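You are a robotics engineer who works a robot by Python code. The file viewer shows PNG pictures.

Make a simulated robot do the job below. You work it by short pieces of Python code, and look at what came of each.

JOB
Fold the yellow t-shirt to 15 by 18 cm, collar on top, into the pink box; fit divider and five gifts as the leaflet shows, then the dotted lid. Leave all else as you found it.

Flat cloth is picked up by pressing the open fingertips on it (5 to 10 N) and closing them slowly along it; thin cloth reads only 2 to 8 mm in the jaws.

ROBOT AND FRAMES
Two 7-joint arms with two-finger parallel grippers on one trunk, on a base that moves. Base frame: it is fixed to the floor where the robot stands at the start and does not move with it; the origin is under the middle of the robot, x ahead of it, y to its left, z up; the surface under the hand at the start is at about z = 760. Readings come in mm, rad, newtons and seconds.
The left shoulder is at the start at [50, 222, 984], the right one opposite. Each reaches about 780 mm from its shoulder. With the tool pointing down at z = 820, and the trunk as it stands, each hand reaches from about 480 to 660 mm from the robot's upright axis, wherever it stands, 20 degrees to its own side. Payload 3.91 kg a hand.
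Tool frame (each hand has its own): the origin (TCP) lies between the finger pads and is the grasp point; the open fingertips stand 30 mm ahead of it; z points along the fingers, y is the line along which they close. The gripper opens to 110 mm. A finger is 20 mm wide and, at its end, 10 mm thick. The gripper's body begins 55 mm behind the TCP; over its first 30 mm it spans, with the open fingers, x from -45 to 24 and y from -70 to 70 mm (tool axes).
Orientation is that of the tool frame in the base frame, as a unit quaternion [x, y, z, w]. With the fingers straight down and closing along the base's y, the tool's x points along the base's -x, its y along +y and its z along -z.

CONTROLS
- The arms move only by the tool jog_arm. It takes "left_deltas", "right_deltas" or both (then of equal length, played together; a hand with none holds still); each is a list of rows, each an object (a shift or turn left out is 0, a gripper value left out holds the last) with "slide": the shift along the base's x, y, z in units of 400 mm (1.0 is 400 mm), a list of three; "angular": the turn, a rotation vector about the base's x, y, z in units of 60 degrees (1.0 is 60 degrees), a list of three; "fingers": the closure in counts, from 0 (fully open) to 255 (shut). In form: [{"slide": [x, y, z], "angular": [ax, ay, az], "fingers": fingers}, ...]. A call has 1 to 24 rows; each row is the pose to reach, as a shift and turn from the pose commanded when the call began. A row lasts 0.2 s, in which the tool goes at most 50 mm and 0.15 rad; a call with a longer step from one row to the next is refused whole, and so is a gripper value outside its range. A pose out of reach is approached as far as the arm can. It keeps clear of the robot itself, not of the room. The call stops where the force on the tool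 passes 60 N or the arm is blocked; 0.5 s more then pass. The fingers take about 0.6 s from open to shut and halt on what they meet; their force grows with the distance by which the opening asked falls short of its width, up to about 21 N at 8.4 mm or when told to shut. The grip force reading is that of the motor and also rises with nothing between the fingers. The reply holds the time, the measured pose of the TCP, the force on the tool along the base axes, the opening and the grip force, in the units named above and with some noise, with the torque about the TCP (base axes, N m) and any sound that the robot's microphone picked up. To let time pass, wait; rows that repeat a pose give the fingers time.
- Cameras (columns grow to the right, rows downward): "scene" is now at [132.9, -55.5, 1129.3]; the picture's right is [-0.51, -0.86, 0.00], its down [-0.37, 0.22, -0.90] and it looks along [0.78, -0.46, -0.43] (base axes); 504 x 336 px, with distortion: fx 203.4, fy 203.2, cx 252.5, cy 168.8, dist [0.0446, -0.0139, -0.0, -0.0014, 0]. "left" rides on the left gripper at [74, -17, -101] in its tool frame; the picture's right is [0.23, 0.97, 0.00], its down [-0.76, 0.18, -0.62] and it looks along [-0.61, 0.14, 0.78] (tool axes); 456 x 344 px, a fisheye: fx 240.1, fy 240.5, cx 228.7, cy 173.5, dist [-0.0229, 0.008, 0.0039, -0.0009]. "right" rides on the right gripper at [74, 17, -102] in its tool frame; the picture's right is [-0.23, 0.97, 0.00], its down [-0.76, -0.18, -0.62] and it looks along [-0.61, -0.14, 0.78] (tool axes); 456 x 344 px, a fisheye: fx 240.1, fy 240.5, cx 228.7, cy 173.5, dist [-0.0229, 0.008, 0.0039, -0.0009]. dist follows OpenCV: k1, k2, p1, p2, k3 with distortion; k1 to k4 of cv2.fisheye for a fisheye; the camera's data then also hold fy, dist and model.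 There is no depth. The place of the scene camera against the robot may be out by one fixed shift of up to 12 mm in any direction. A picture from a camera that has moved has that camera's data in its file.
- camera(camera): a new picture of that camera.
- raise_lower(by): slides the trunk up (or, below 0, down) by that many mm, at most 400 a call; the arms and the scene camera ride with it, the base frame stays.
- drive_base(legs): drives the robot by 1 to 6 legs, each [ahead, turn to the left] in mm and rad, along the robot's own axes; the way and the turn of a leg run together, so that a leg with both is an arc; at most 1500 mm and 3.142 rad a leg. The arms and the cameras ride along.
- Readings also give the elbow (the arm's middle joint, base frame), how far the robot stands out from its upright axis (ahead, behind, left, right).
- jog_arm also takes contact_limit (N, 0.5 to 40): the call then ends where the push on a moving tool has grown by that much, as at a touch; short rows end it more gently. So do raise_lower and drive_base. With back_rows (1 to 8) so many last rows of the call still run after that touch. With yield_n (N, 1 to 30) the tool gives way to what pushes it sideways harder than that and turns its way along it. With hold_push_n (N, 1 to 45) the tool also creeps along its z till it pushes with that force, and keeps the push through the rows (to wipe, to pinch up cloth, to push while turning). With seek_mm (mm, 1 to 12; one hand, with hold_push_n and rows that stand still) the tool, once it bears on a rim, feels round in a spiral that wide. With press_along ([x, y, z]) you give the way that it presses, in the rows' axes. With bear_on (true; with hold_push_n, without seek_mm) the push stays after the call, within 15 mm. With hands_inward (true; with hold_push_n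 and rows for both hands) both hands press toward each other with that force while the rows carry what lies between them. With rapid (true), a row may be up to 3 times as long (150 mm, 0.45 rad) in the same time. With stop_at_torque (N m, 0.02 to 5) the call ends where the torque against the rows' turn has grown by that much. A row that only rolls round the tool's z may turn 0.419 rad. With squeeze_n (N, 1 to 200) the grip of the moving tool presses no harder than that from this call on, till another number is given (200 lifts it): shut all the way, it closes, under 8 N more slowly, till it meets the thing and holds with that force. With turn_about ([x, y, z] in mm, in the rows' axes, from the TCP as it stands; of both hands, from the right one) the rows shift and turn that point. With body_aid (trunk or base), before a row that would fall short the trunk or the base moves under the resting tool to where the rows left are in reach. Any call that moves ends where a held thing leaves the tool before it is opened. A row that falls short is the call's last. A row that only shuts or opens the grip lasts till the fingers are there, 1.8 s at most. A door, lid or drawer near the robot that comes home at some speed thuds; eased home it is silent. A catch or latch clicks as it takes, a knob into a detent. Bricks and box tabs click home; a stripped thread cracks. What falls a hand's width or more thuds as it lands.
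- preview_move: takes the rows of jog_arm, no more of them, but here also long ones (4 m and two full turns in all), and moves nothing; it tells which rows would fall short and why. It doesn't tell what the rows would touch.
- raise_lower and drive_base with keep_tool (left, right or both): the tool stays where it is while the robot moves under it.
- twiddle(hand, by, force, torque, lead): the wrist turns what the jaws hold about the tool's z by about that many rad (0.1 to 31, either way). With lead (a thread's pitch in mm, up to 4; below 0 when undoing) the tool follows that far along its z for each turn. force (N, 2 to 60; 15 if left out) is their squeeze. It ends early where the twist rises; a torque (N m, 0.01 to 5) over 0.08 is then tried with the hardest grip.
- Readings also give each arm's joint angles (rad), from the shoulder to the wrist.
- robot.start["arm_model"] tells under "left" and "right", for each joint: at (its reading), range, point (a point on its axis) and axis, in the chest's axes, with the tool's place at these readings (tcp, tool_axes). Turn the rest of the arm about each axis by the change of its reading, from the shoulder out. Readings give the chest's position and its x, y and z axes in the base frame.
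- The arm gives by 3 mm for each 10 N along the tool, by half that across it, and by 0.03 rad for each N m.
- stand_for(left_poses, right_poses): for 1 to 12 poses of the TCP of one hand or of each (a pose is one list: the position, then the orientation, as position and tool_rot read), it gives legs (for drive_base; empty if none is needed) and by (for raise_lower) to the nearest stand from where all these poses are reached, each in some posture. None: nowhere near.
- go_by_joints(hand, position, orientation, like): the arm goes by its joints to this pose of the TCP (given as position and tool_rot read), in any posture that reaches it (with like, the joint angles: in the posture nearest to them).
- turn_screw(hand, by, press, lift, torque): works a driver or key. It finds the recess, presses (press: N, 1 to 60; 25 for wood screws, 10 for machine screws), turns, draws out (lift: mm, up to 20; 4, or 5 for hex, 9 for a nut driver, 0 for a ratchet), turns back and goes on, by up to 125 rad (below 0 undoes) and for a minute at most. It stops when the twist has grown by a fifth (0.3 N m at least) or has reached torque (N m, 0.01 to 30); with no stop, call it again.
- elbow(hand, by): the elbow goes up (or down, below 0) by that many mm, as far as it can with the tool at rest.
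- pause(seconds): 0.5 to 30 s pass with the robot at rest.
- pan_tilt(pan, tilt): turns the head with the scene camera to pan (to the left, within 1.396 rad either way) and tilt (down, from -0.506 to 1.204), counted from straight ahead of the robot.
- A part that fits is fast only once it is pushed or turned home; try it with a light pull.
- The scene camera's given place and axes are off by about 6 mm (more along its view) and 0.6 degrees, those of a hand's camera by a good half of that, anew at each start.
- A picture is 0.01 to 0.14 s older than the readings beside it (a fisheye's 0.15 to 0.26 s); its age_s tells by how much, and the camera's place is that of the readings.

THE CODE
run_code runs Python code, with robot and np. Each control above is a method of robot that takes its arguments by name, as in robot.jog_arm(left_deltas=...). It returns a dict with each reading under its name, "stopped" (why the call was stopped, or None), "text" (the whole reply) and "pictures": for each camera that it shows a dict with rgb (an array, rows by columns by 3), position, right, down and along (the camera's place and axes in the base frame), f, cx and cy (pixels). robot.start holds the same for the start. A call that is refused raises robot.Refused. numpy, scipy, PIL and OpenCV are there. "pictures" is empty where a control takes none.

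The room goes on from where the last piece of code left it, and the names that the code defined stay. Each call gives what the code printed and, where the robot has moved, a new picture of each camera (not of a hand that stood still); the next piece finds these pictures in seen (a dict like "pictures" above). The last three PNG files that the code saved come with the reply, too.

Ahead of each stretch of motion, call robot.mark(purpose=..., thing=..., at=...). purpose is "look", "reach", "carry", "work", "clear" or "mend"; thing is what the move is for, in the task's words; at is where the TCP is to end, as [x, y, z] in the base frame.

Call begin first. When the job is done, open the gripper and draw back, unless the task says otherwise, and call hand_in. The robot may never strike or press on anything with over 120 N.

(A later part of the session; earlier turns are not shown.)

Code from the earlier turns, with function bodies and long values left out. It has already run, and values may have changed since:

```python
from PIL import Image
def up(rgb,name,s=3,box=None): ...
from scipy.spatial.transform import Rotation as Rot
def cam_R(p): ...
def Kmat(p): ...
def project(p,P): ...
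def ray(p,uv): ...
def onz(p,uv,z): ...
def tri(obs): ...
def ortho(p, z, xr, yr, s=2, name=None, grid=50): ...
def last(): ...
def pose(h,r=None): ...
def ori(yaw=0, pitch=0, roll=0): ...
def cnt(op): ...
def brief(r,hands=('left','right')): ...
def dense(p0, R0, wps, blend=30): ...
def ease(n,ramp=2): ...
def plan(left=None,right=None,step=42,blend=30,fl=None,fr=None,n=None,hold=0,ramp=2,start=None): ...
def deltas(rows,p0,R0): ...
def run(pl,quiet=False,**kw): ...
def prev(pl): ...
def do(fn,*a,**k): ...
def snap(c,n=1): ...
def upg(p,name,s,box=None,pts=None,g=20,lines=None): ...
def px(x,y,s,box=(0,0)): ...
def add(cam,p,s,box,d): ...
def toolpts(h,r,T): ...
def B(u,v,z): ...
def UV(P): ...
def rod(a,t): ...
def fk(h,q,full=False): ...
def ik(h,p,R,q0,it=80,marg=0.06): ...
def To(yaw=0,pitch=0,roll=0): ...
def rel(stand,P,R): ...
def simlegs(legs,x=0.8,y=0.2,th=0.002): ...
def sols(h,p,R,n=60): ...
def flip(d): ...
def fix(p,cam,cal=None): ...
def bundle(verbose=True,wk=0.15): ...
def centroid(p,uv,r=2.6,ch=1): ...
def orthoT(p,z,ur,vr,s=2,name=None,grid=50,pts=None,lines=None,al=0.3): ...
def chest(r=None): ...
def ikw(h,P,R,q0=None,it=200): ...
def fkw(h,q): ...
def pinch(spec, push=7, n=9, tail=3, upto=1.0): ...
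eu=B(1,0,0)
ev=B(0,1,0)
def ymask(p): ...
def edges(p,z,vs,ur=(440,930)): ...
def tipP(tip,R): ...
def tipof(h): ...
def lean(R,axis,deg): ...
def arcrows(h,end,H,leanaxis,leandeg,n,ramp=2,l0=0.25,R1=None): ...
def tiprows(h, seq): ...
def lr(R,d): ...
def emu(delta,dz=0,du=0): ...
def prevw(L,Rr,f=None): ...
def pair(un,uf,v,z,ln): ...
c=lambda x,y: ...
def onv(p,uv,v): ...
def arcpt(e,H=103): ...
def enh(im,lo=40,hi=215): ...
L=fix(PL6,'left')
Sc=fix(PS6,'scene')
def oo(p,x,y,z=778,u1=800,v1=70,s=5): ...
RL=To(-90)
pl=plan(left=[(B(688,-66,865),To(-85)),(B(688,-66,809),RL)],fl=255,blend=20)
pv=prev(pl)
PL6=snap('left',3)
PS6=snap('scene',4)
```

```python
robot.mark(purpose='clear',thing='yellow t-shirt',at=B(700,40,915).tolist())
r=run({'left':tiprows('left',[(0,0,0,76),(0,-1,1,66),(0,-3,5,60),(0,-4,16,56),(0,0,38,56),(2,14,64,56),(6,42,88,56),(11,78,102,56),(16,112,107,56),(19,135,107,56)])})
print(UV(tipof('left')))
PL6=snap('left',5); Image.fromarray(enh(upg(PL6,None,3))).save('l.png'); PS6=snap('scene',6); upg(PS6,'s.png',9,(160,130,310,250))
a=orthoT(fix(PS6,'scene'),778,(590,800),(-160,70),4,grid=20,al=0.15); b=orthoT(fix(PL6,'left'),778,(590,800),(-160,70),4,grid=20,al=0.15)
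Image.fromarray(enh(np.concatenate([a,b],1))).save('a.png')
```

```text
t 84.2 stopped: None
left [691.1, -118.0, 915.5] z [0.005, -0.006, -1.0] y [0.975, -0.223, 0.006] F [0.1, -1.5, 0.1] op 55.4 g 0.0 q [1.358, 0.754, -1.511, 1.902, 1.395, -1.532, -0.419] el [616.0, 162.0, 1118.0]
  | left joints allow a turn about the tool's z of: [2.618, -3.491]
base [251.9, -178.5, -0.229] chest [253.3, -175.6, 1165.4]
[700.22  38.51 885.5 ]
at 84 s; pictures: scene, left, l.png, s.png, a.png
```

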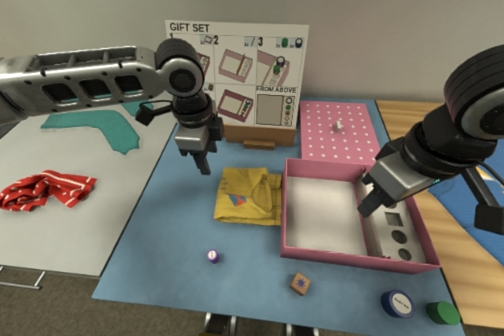

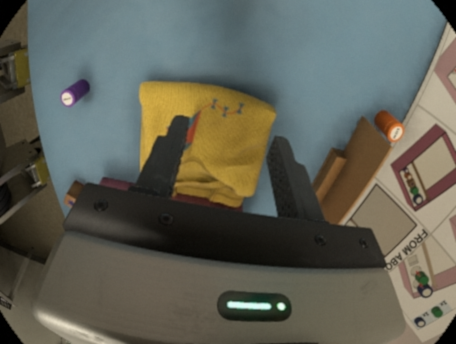

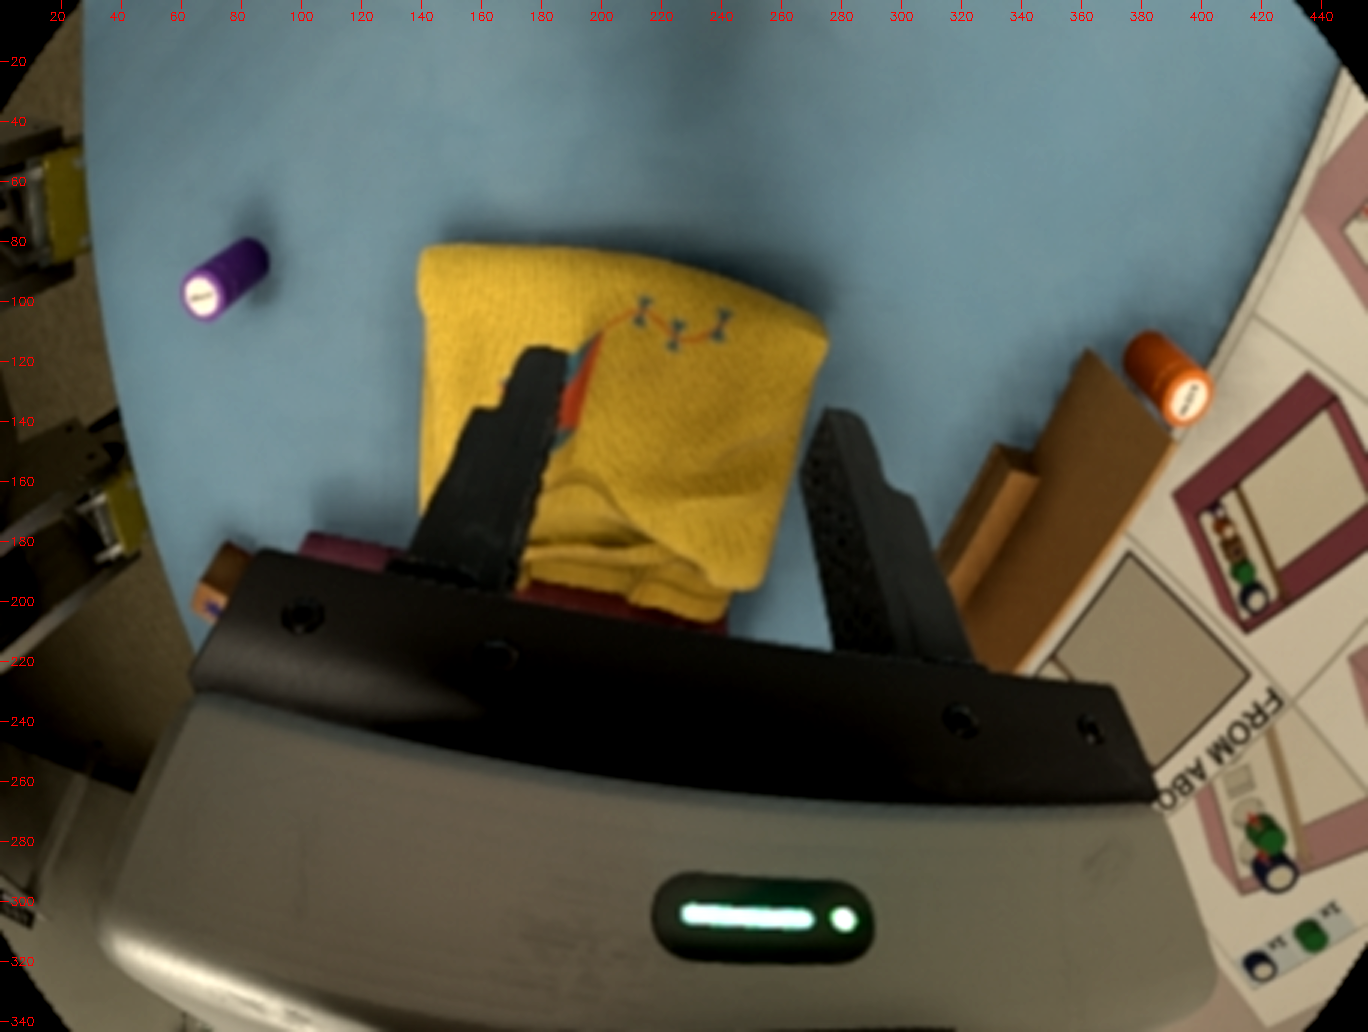

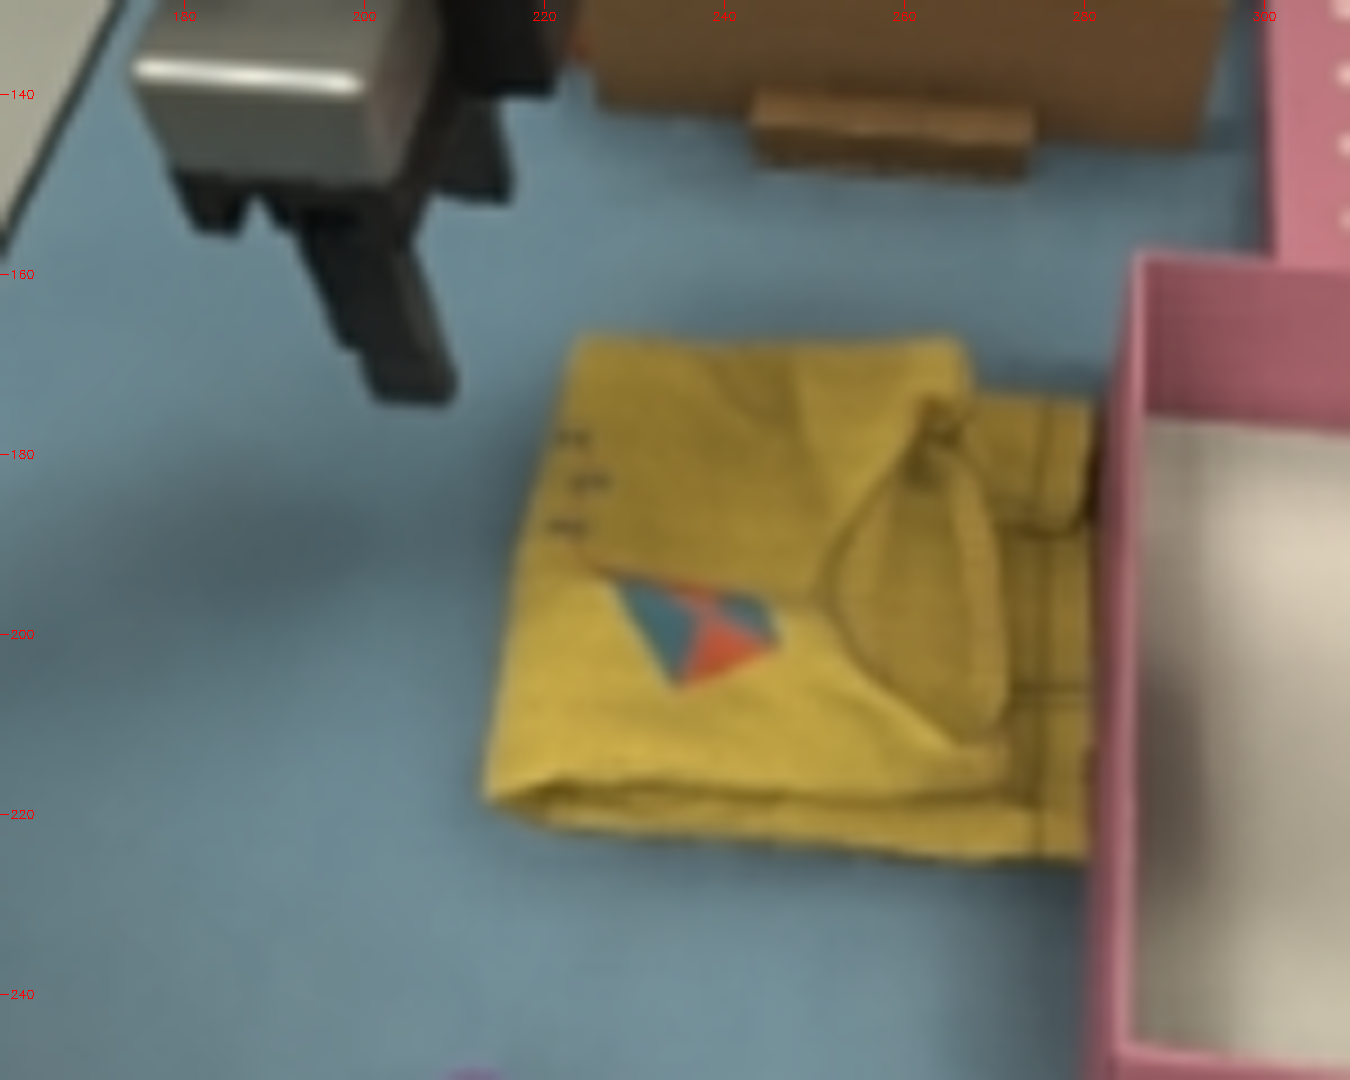

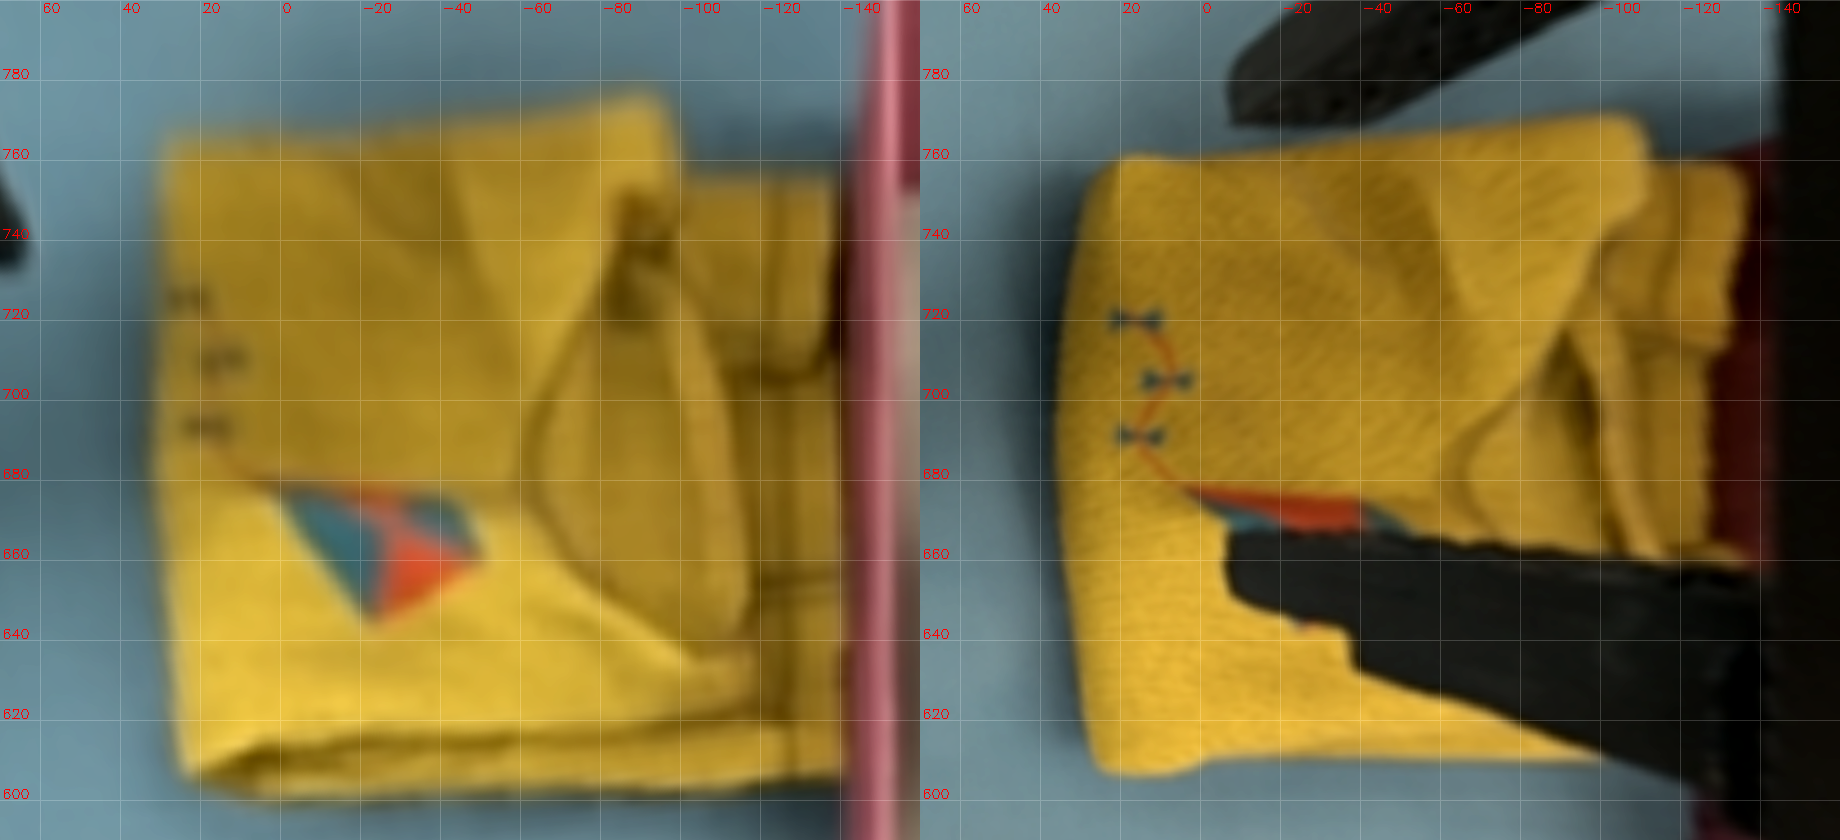

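```python
def crease(c,rot,tilt,half=56,lam=8):
    Rz=Rot.from_euler('z',rot,degrees=True); c=B(*c)
    RLc=Rz*lean(lean(To(-180),ev,lam),eu,-tilt); RRc=Rz*lean(lean(To(0),ev,-lam),eu,-tilt)
    return (tipP(c+Rz.apply(eu*half),RLc),RLc),(tipP(c-Rz.apply(eu*half),RRc),RRc)
W=[crease((686,16,830),0,10,half=75),crease((686,16,767),0,10),crease((686,-20,850),0,10),crease((686,-80,930),0,5),crease((686,-90,1040),10,0),crease((700,-170,1045),50,0),crease((725,-243,1030),90,0),crease((725,-243,925),90,0),crease((660,-243,885),90,5),crease((597,-243,780),90,5)]
prevw([w[0] for w in W],[w[1] for w in W])
def segd(a,b,c,d):
    s=np.linspace(0,1,25); P=a+np.outer(s,b-a); Q=c+np.outer(s,d-c); return np.linalg.norm(P[:,None]-Q[None],axis=2).min()
qL=last()['left_joint angles']; qR=last()['right_joint angles']
for w in W:
    qL,e1=ikw('left',*w[0],qL); qR,e2=ikw('right',*w[1],qR)
    pl_,pr_=fkw('left',qL)[2],fkw('right',qR)[2]
    print(np.round(qL,2),np.round(qR,2),round(e1+e2,1),'forearms',segd(pl_[3],pl_[5],pr_[3],pr_[5]).round())
L=fix(PL6,'left'); Sc=fix(PS6,'scene')
for nm,a,b in [('bow1',(208,427),(1140-920,436)),('bow2',(220,362),(1168-920,380)),('bow3',(190,300),(1136-920,320)),('neck',(522,462),(1465-920,470)),('far sh',(660,95),(1632-920,118)),('kite',(378,622),(1303-920,625))]:
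    P,e=tri([oo(Sc,*a,s=4),oo(L,*b,s=4)]); print(nm,UV(P).round(1),e)
```

```text
every row is in reach
[ 1.29  0.58 -1.53  1.4   1.58 -1.38 -2.35] [ 1.33 -0.31 -1.77  1.38  1.25 -1.6   1.72] 0.1 forearms 149.0
[ 1.18  0.57 -1.58  1.39  1.51 -1.26 -2.36] [ 1.22 -0.34 -1.87  1.2   1.18 -1.48  1.62] 0.3 forearms 128.0
[ 1.31  0.54 -1.53  1.5   1.57 -1.41 -2.21] [ 1.38 -0.18 -1.74  1.51  1.28 -1.62  1.7 ] 0.4 forearms 136.0
[ 1.47  0.34 -1.49  1.44  1.64 -1.59 -2.05] [ 1.51  0.1  -1.58  1.86  1.39 -1.68  1.74] 0.0 forearms 148.0
[ 1.67  0.28 -1.41  1.36  1.77 -1.81 -1.83] [ 1.67  0.23 -1.35  1.94  1.61 -1.76  1.53] 0.0 forearms 163.0
[ 1.7   0.21 -1.43  1.37  1.79 -1.7  -1.07] [ 1.58  0.65 -1.24  2.04  1.67 -1.75  0.52] 0.0 forearms 173.0
[ 1.72  0.1  -1.49  1.39  1.73 -1.56 -0.26] [ 1.5   0.81 -1.2   1.78  1.67 -1.77 -0.59] 0.0 forearms 173.0
[ 1.55  0.11 -1.61  1.42  1.59 -1.39 -0.25] [ 1.3   0.85 -1.3   1.82  1.5  -1.57 -0.63] 0.0 forearms 173.0
[ 1.52  0.14 -1.72  1.75  1.39 -1.29  0.06] [ 1.18  1.01 -1.35  2.16  1.32 -1.42 -0.46] 0.0 forearms 173.0
[ 1.33  0.09 -1.93  1.8   1.11 -1.16  0.28] [ 0.92  1.05 -1.52  2.22  0.96 -1.21 -0.35] 0.0 forearms 173.0
bow1 [690.8  16.9 782.4] [[0.0, -0.0], [-0.0, -0.0]]
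bow2 [703.9  12.6 787.8] [[0.1, -0.1], [-0.2, -0.2]]
bow3 [718.6  20.  788. ] [[-0.0, 0.0], [0.1, 0.1]]
neck [682.  -61.3 783.9] [[0.2, -0.2], [-0.4, -0.4]]
far sh [765.6 -95.1 792.2] [[-0.0, 0.1], [0.1, 0.1]]
kite [643.9 -24.8 779.5] [[0.0, -0.0], [-0.1, -0.1]]
at 84 s; pictures: scene
```

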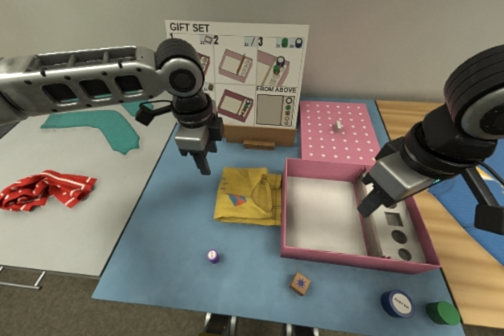

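```python
robot.mark(purpose='reach',thing='folded yellow t-shirt: crease',at=crease((685,16,772),0,10)[0][0].tolist())
w1=crease((685,18,850),0,10,half=80); w2=crease((685,17,795),0,10)
pl=plan(left=[w1[0],w2[0]],right=[(B(595,-130,940),To(12)),w1[1],w2[1]],fl=cnt(43),fr=cnt(43))
pv=prev(pl); assert 'every row' in pv['text']
for i in range(0,len(pl['left']),2): print(UV(pl['left'][i][0]).round(),UV(pl['right'][i][0]).round())
r=run(pl); print(UV(tipof('left')),UV(tipof('right')))
PL6=snap('left',2); PR6=snap('right',2)
a=upg(PL6,None,3,(90,20,380,240)); b=upg(PR6,None,3,(80,20,370,240)); Image.fromarray(enh(np.concatenate([a,b],1))).save('o.png')
PS6=snap('scene',2); upg(PS6,'s.png',3)
```

```text
17 rows; every row is in reach
[702.  38. 915.] [ 601. -281.  959.]
[710.  36. 910.] [ 599. -239.  954.]
[721.  34. 905.] [ 597. -188.  947.]
[731.  32. 899.] [ 595. -137.  940.]
[741.  29. 894.] [597. -88. 923.]
[751.  27. 889.] [598. -41. 905.]
[762.  25. 883.] [600.   7. 885.]
[761.  23. 860.] [615.  23. 848.]
[745.  22. 824.] [625.  22. 824.]
t 88.0 stopped: None
left [731.6, -144.5, 824.2] z [-0.171, -0.13, -0.977] y [-0.213, -0.963, 0.166] F [0.9, 0.8, 0.9] op 43.4 g 0.1 q [1.208, 0.602, -1.541, 1.452, 1.511, -1.326, -2.314] el [621.0, 123.0, 1075.0]
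right [613.8, -117.5, 824.3] z [0.101, -0.197, -0.975] y [0.223, 0.96, -0.171] F [-0.7, 2.3, 0.2] op 44.7 g 0.1 q [1.307, -0.332, -1.862, 1.262, 1.258, -1.489, 1.663] el [535.0, -351.1, 1088.0]
  | left joints allow a turn about the tool's z of: [0.698, -5.236]
  | right joints allow a turn about the tool's z of: [1.396, -4.712]
base [251.9, -178.5, -0.229] chest [253.3, -175.6, 1165.3]
[741.28  16.87 794.9 ] [628.82  16.87 795.04]
at 88 s; pictures: scene, right, left, o.png, s.png
```

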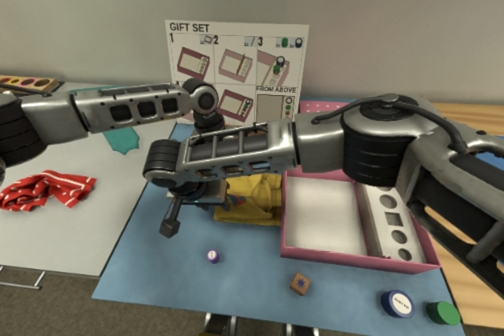

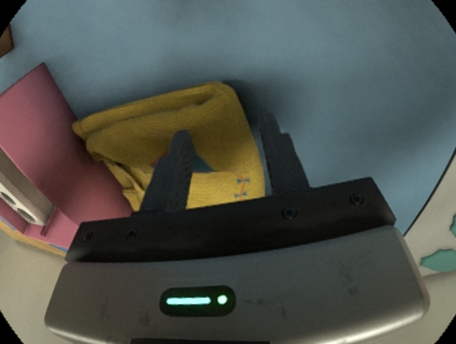

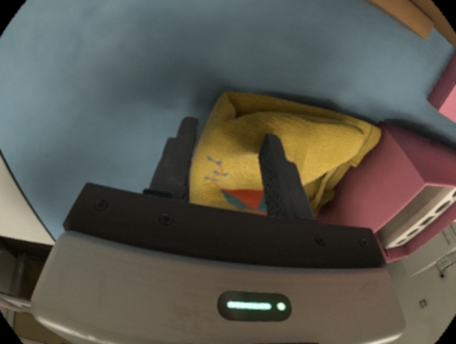

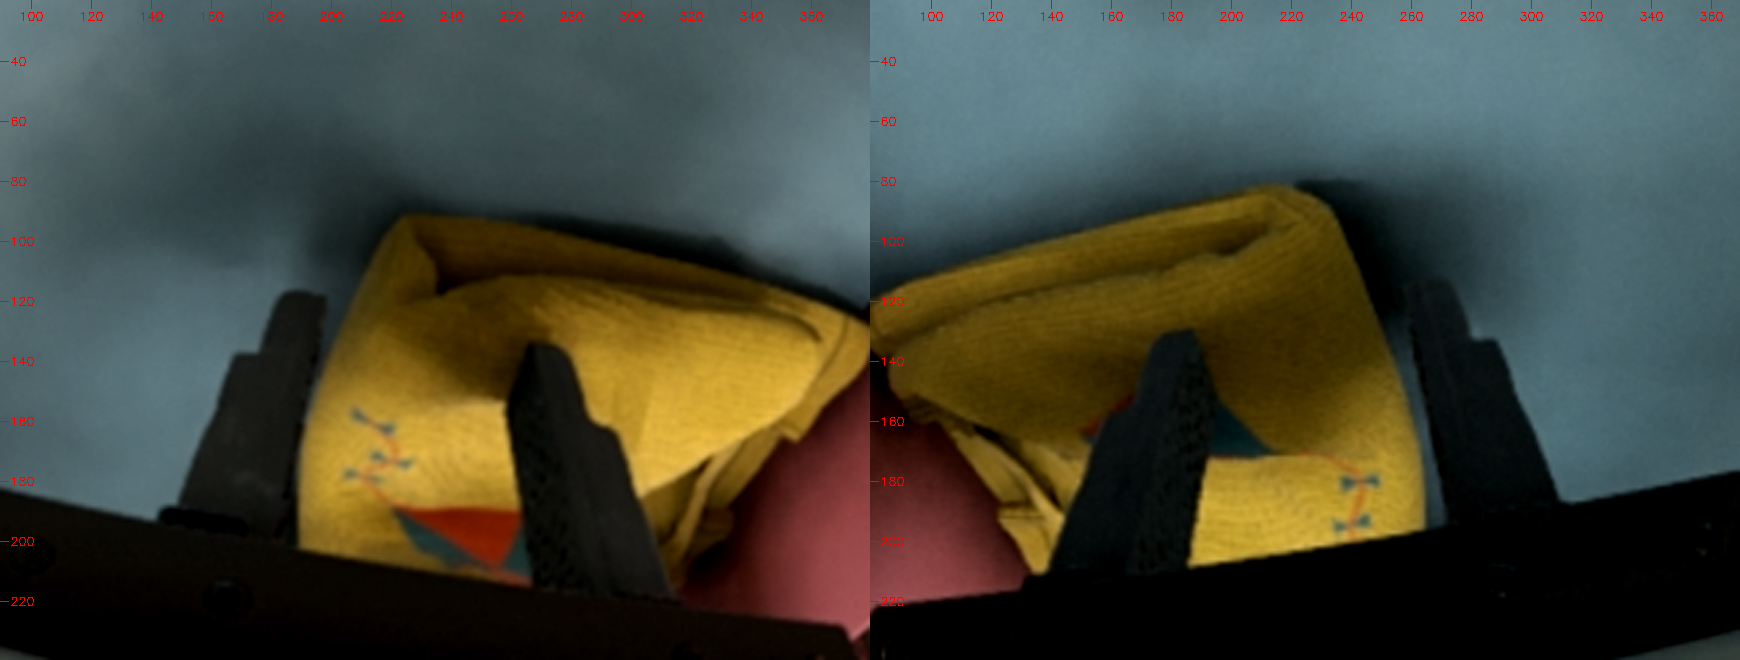

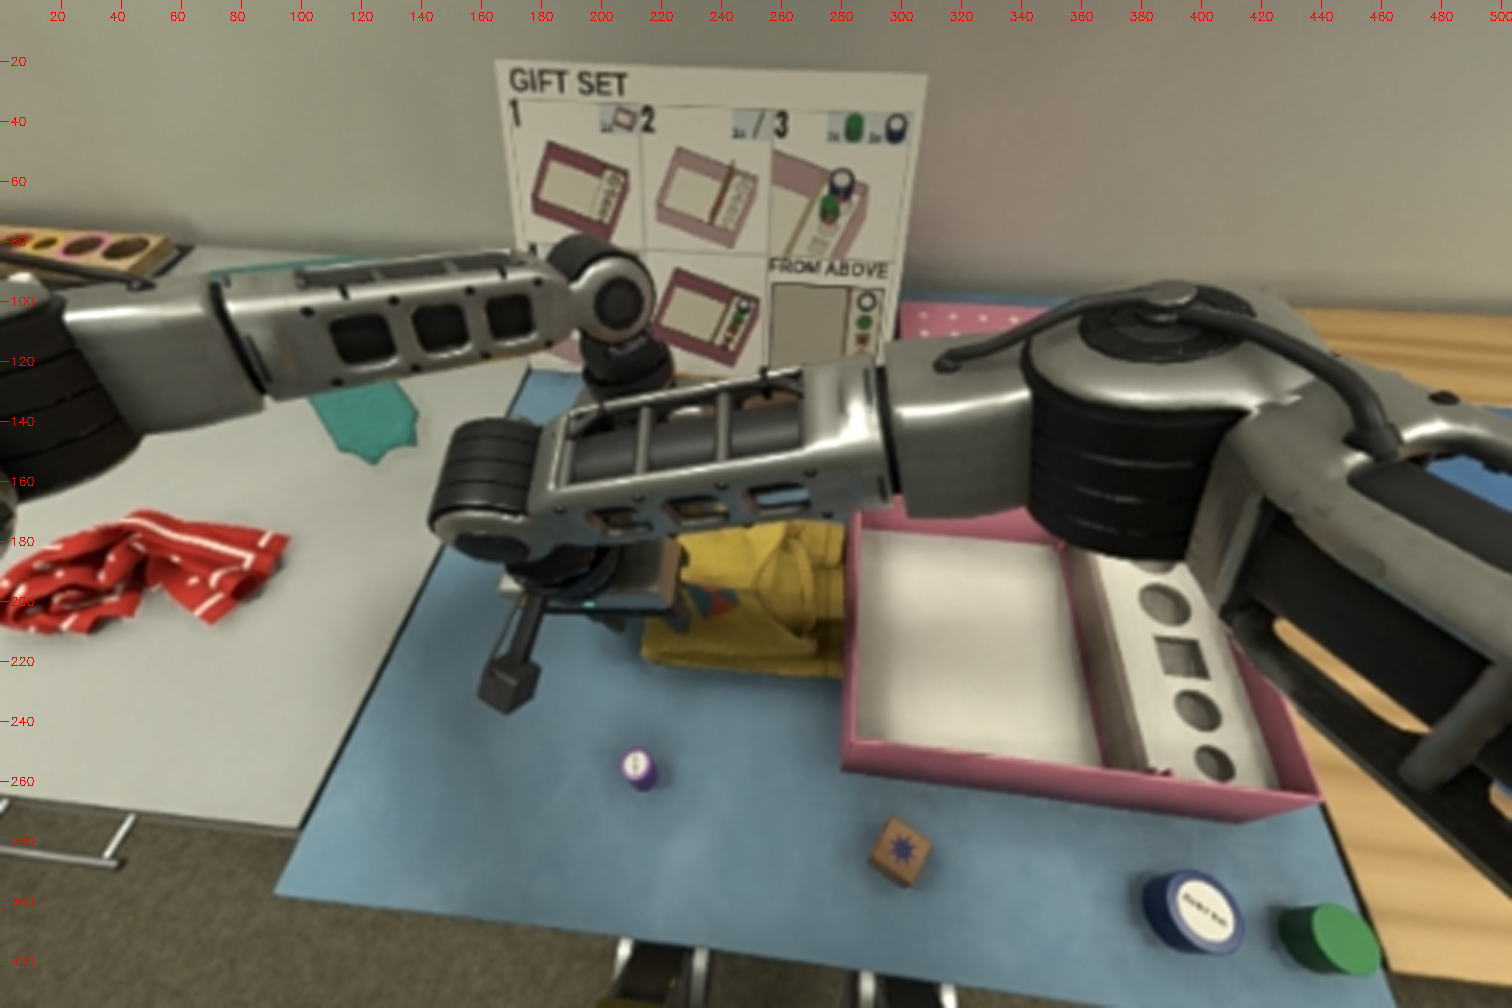

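```python
robot.mark(purpose='work',thing='folded yellow t-shirt: grip the crease',at=crease((683,15,768),0,10,half=54.5)[0][0].tolist())
w=crease((683,15,771),0,10,half=54.5)
r=run(plan(left=[w[0]],right=[w[1]],n=4),quiet=True)
print(r['left_ft_force'],r['right_ft_force'])
w=crease((683,15,769),0,10,half=54.5)
r=run(plan(left=[w[0]],right=[w[1]],n=1,hold=3),hold_push_n=6); print(UV(tipof('left')),UV(tipof('right')))
PL6=snap('left',2); PR6=snap('right',2)
a=upg(PL6,None,3,(90,20,380,240)); b=upg(PR6,None,3,(80,20,370,240)); Image.fromarray(enh(np.concatenate([a,b],1))).save('o.png')
```

```text
[1.3, 0.9, 2.3] [0.3, 1.3, 0.5]
t 90.4 stopped: None
left [726.8, -145.6, 796.9] z [-0.173, -0.141, -0.975] y [-0.22, -0.959, 0.178] F [2.6, -0.2, 3.7] op 43.4 g 0.7 q [1.155, 0.586, -1.55, 1.419, 1.484, -1.274, -2.342] el [617.0, 119.0, 1061.0]
right [613.4, -119.8, 795.2] z [0.096, -0.196, -0.976] y [0.212, 0.962, -0.172] F [0.5, -0.1, 4.2] op 44.5 g 0.0 q [1.246, -0.34, -1.902, 1.204, 1.223, -1.443, 1.632] el [529.0, -348.0, 1072.0]
  | left joints allow a turn about the tool's z of: [0.524, -5.411]
  | right joints allow a turn about the tool's z of: [1.396, -4.538]
base [251.9, -178.5, -0.229] chest [253.1, -175.6, 1165.3]
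[736.86  14.4  767.66] [628.79  14.54 765.92]
at 90 s; pictures: scene, right, left, o.png
```

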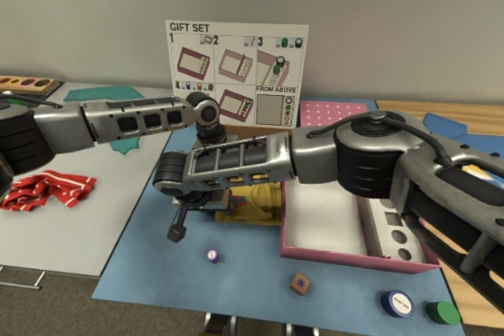

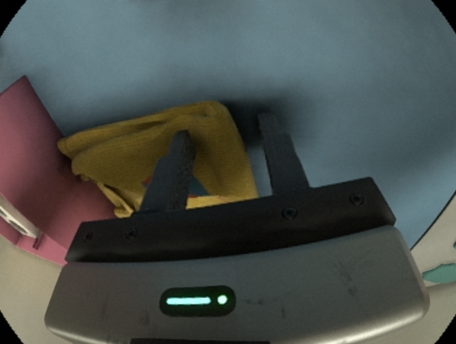

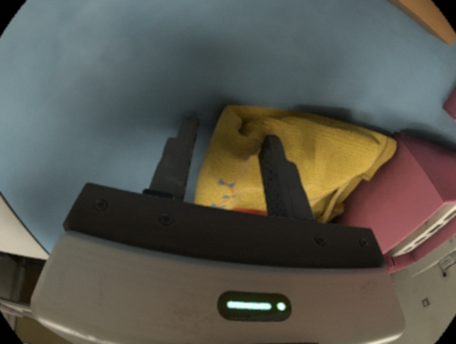

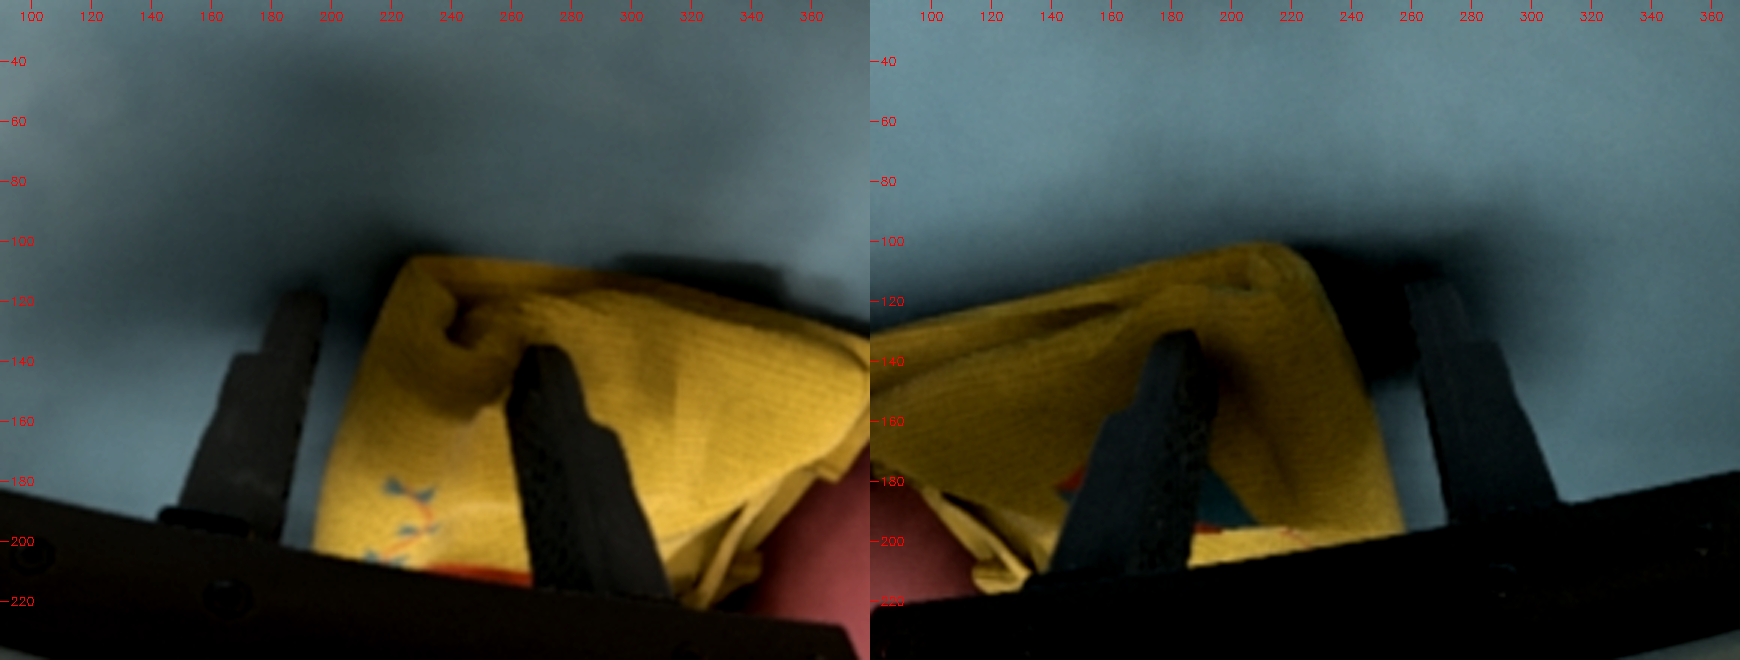

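```python
pl={}
for h in ('left','right'):
    p,R=pose(h); rows=[]
    for i in range(1,10):
        o=43*(1-i/9); rows.append((p-ev*0.8*(43-max(o,12))/2,R,cnt(o)))
    pl[h]=rows+[rows[-1]]*2
r=run(pl,hold_push_n=6); print(UV(tipof('left')),UV(tipof('right')))
PL6=snap('left',2); PR6=snap('right',2)
a=upg(PL6,None,4,(130,50,350,240)); b=upg(PR6,None,4,(100,50,320,240)); Image.fromarray(enh(np.concatenate([a,b],1),20,180)).save('o.png')
```

```text
t 93.0 stopped: None
left [724.5, -157.4, 797.6] z [-0.173, -0.143, -0.974] y [-0.222, -0.958, 0.18] F [0.0, 2.4, 5.1] op 8.3 g 18.8 q [1.154, 0.557, -1.546, 1.407, 1.48, -1.276, -2.328] el [619.0, 111.0, 1059.0]
right [610.1, -130.7, 795.4] z [0.102, -0.205, -0.973] y [0.217, 0.96, -0.179] F [1.5, 2.9, 5.9] op 8.1 g 21.0 q [1.253, -0.304, -1.906, 1.26, 1.211, -1.45, 1.658] el [531.0, -359.0, 1072.0]
  | left joints allow a turn about the tool's z of: [0.524, -5.411]
  | right joints allow a turn about the tool's z of: [1.396, -4.712]
base [251.9, -178.4, -0.229] chest [252.6, -175.4, 1165.3]
[737.24   2.32 768.37] [628.25   2.96 766.2 ]
at 93 s; pictures: scene, right, left, o.png
```

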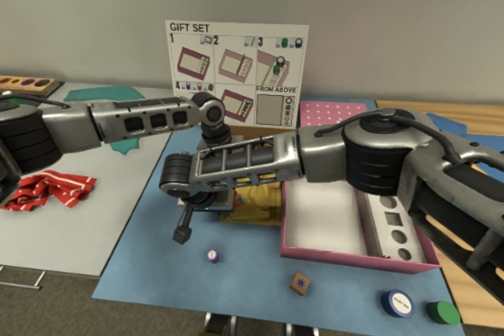

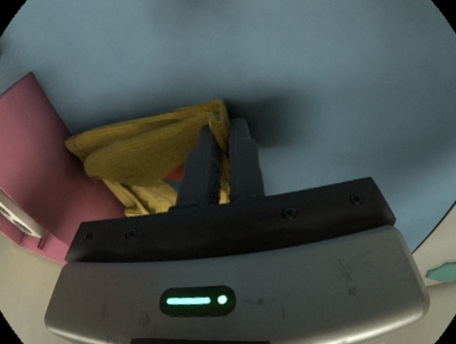

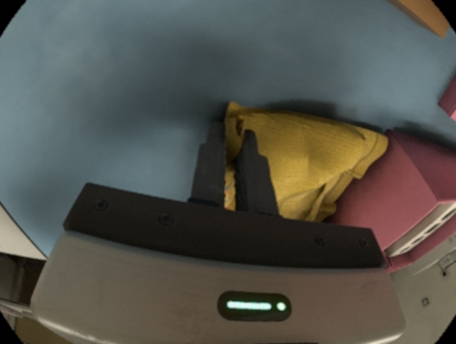

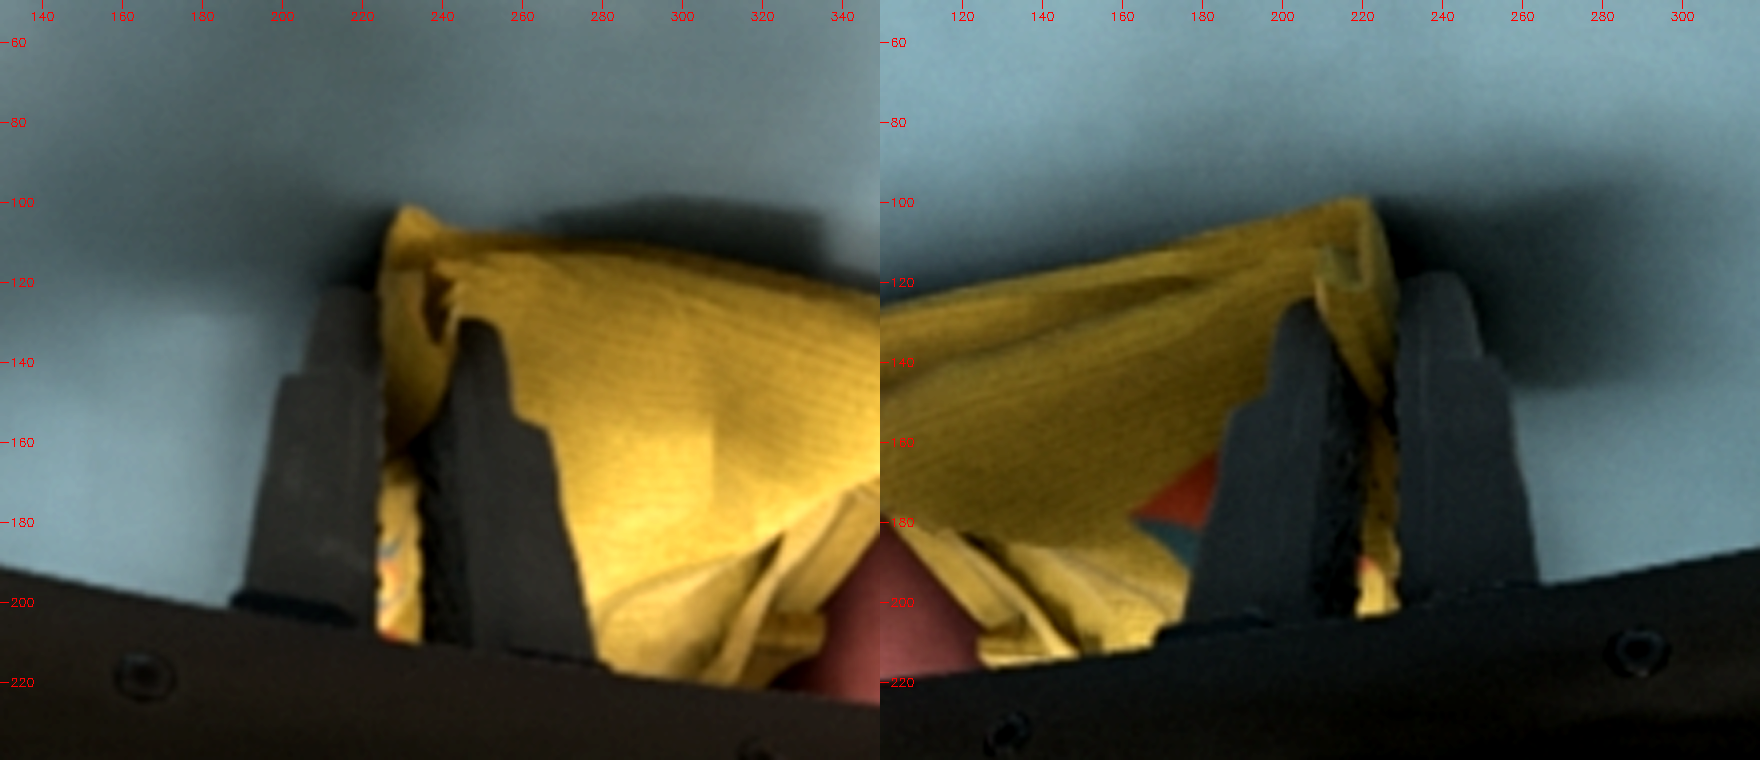

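```python
HS=54.5
robot.mark(purpose='carry',thing='folded yellow t-shirt into the pink box',at=crease((597,-243,780),90,5,half=HS)[0][0].tolist())
W=[crease(c,rot,t,half=HS) for c,rot,t in [((682.7,0,810),0,10),((682.7,-25,870),0,8),((682.7,-55,925),0,4),((683,-65,1020),0,0)]]
pl=plan(left=[w[0] for w in W],right=[w[1] for w in W],step=26,ramp=3)
r=run(pl); print(UV(tipof('left')),UV(tipof('right')))
PL6=snap('left',2); PR6=snap('right',2)
a=upg(PL6,None,3,(100,0,380,240)); b=upg(PR6,None,3,(80,0,360,240)); Image.fromarray(enh(np.concatenate([a,b],1),20,200)).save('o.png')
PS6=snap('scene',2); upg(PS6,'s.png',3)
```

```text
t 96.6 stopped: None
left [708.3, -228.8, 1046.0] z [-0.141, 0.034, -0.989] y [-0.221, -0.975, -0.002] F [0.3, -0.2, -2.0] op 7.8 g 18.9 q [1.641, 0.321, -1.443, 1.422, 1.745, -1.792, -2.002] el [650.0, 37.0, 1188.0]
right [594.6, -203.4, 1047.6] z [0.129, -0.029, -0.991] y [0.223, 0.975, 0.001] F [-0.2, 0.4, -2.8] op 7.8 g 20.5 q [1.655, 0.103, -1.412, 1.845, 1.566, -1.731, 1.731] el [538.0, -482.0, 1194.0]
  | left joints allow a turn about the tool's z of: [0.873, -5.411]
  | right joints allow a turn about the tool's z of: [1.222, -4.712]
base [251.9, -178.4, -0.229] chest [253.4, -175.5, 1165.5]
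[ 737.1   -65.49 1016.32] [ 628.92  -66.04 1017.86]
at 97 s; pictures: scene, right, left, o.png, s.png
```

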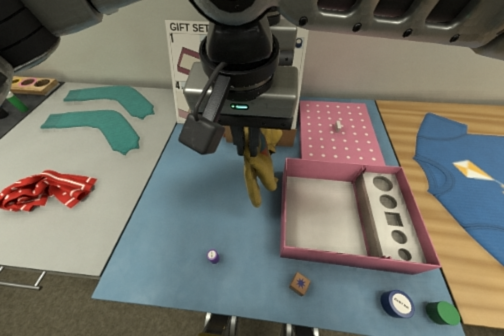

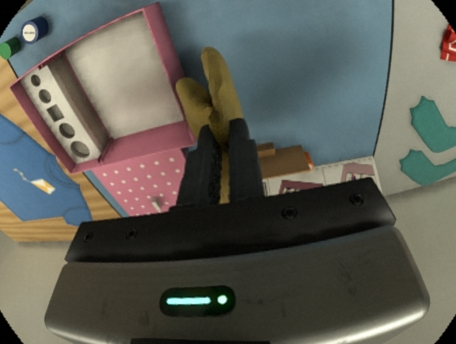

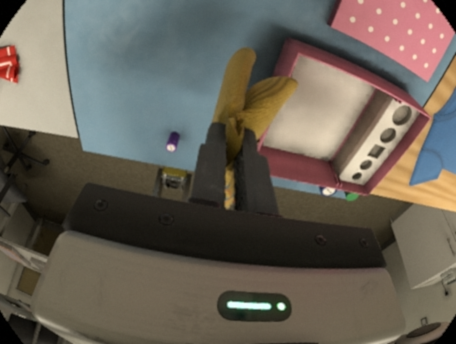

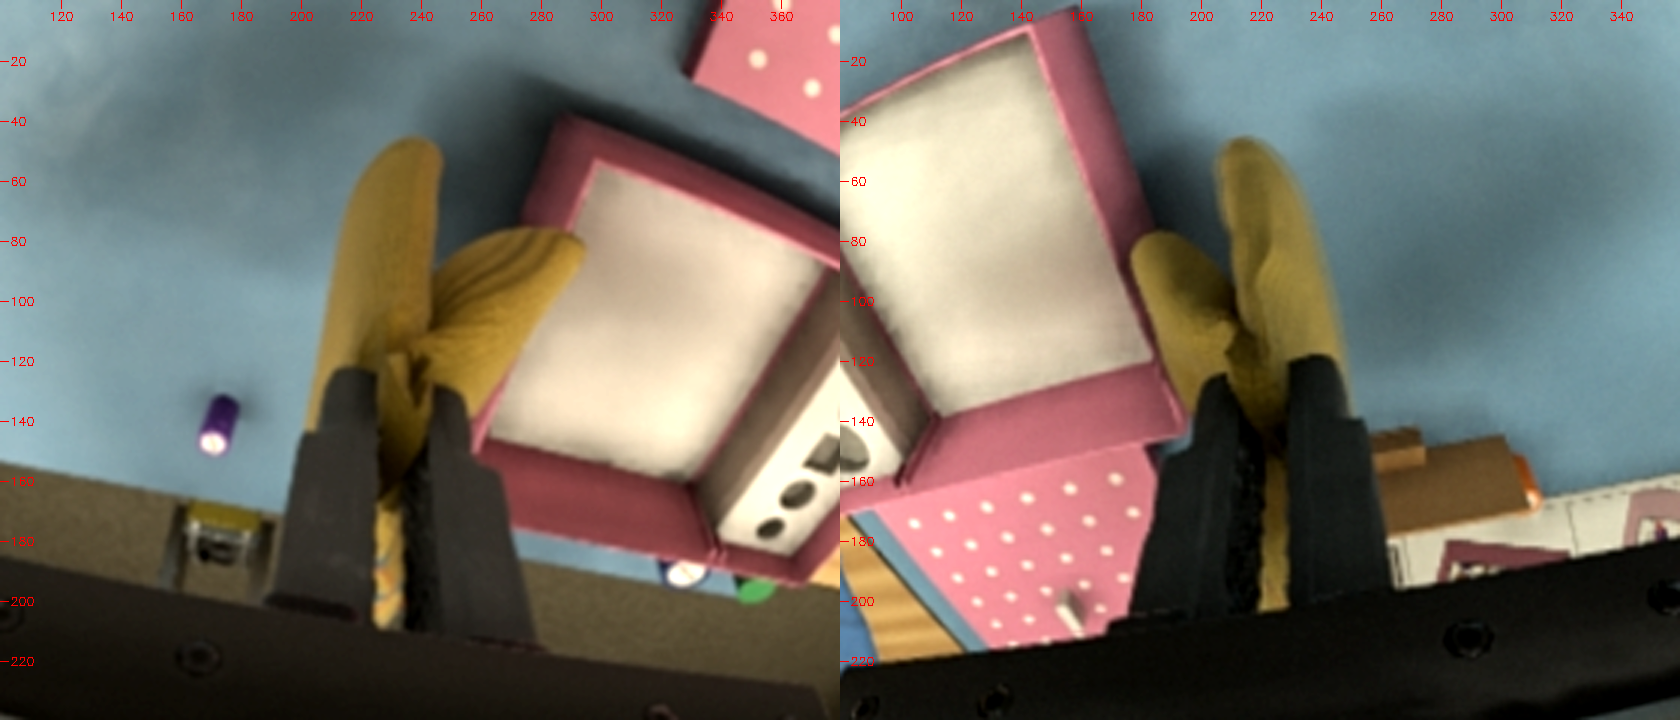

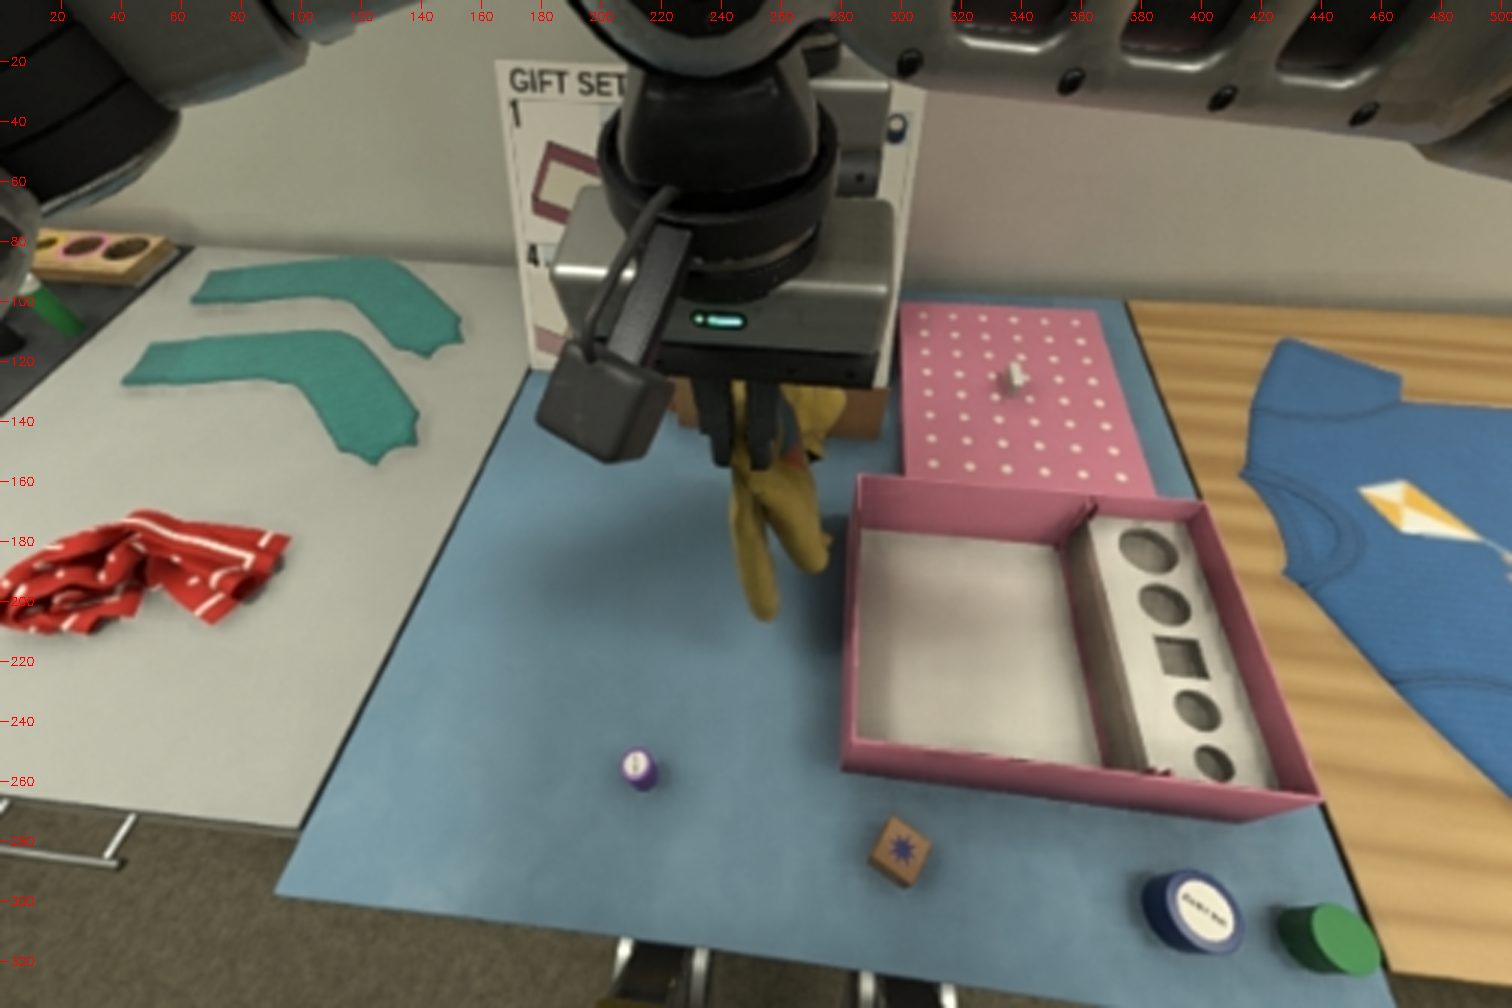

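```python
Rc=fix(PR6,'right'); Lc=fix(PL6,'left'); Sc=fix(PS6,'scene')
for a,b in [((1240,139),(765,619)),((1150,232),(818,572))]:
    P,e=tri([(Rc,px(a[0]-840,a[1],3,(80,0))),(Sc,px(*b,3))]); print(UV(P),e)
W=[crease(c,rot,t,half=HS) for c,rot,t in [((684,-110,1024),22,0),((687,-155,1024),45,0),((690,-200,1022),68,0),((692,-242,1015),90,0)]]
pl=plan(left=[w[0] for w in W],right=[w[1] for w in W],step=34,ramp=3,blend=10)
print([round(float(np.linalg.norm((a[0]+a[1].apply([0,0,30]))-(b[0]+b[1].apply([0,0,30])))),1) for a,b in zip(pl['left'],pl['right'])])
pv=prev(pl); assert 'every row' in pv['text']
r=run(pl); print(UV(tipof('left')),UV(tipof('right')))
PL6=snap('left',2); PR6=snap('right',2)
a=upg(PL6,None,3,(100,0,380,240)); b=upg(PR6,None,3,(80,0,360,240)); Image.fromarray(enh(np.concatenate([a,b],1),20,200)).save('o.png')
PS6=snap('scene',2); upg(PS6,'s.png',3)
```

```text
[616.1  -76.13 845.85] [[-1.0, 1.1], [-0.7, 0.5]]
[ 627.67 -110.96  900.24] [[-0.8, 1.7], [-0.7, 0.7]]
[107.7, 107.0, 106.5, 106.8, 108.1, 107.8, 106.7, 106.7, 107.9, 107.9, 106.7, 106.7, 107.8, 108.2, 107.0, 106.9, 107.7, 108.5, 109.0]
19 rows; every row is in reach
t 103.5 stopped: None
left [633.9, -332.5, 1044.8] z [-0.03, -0.131, -0.991] y [0.975, -0.223, -0.0] F [0.7, 0.7, -0.9] op 7.5 g 18.1 q [1.702, 0.129, -1.503, 1.545, 1.719, -1.524, -0.14] el [644.0, -20.0, 1205.0]
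right [608.4, -447.6, 1044.7] z [0.03, 0.139, -0.99] y [-0.975, 0.221, 0.002] F [-1.3, 2.2, -0.4] op 7.3 g 19.4 q [1.487, 0.888, -1.236, 1.937, 1.693, -1.719, -0.515] el [398.0, -663.0, 1155.0]
  | left joints allow a turn about the tool's z of: [2.793, -3.142]
  | right joints allow a turn about the tool's z of: [3.491, -2.443]
base [251.9, -178.5, -0.229] chest [253.4, -175.6, 1165.1]
[ 691.96 -187.24 1015.07] [ 692.65 -296.83 1015.  ]
at 104 s; pictures: scene, right, left, o.png, s.png
```

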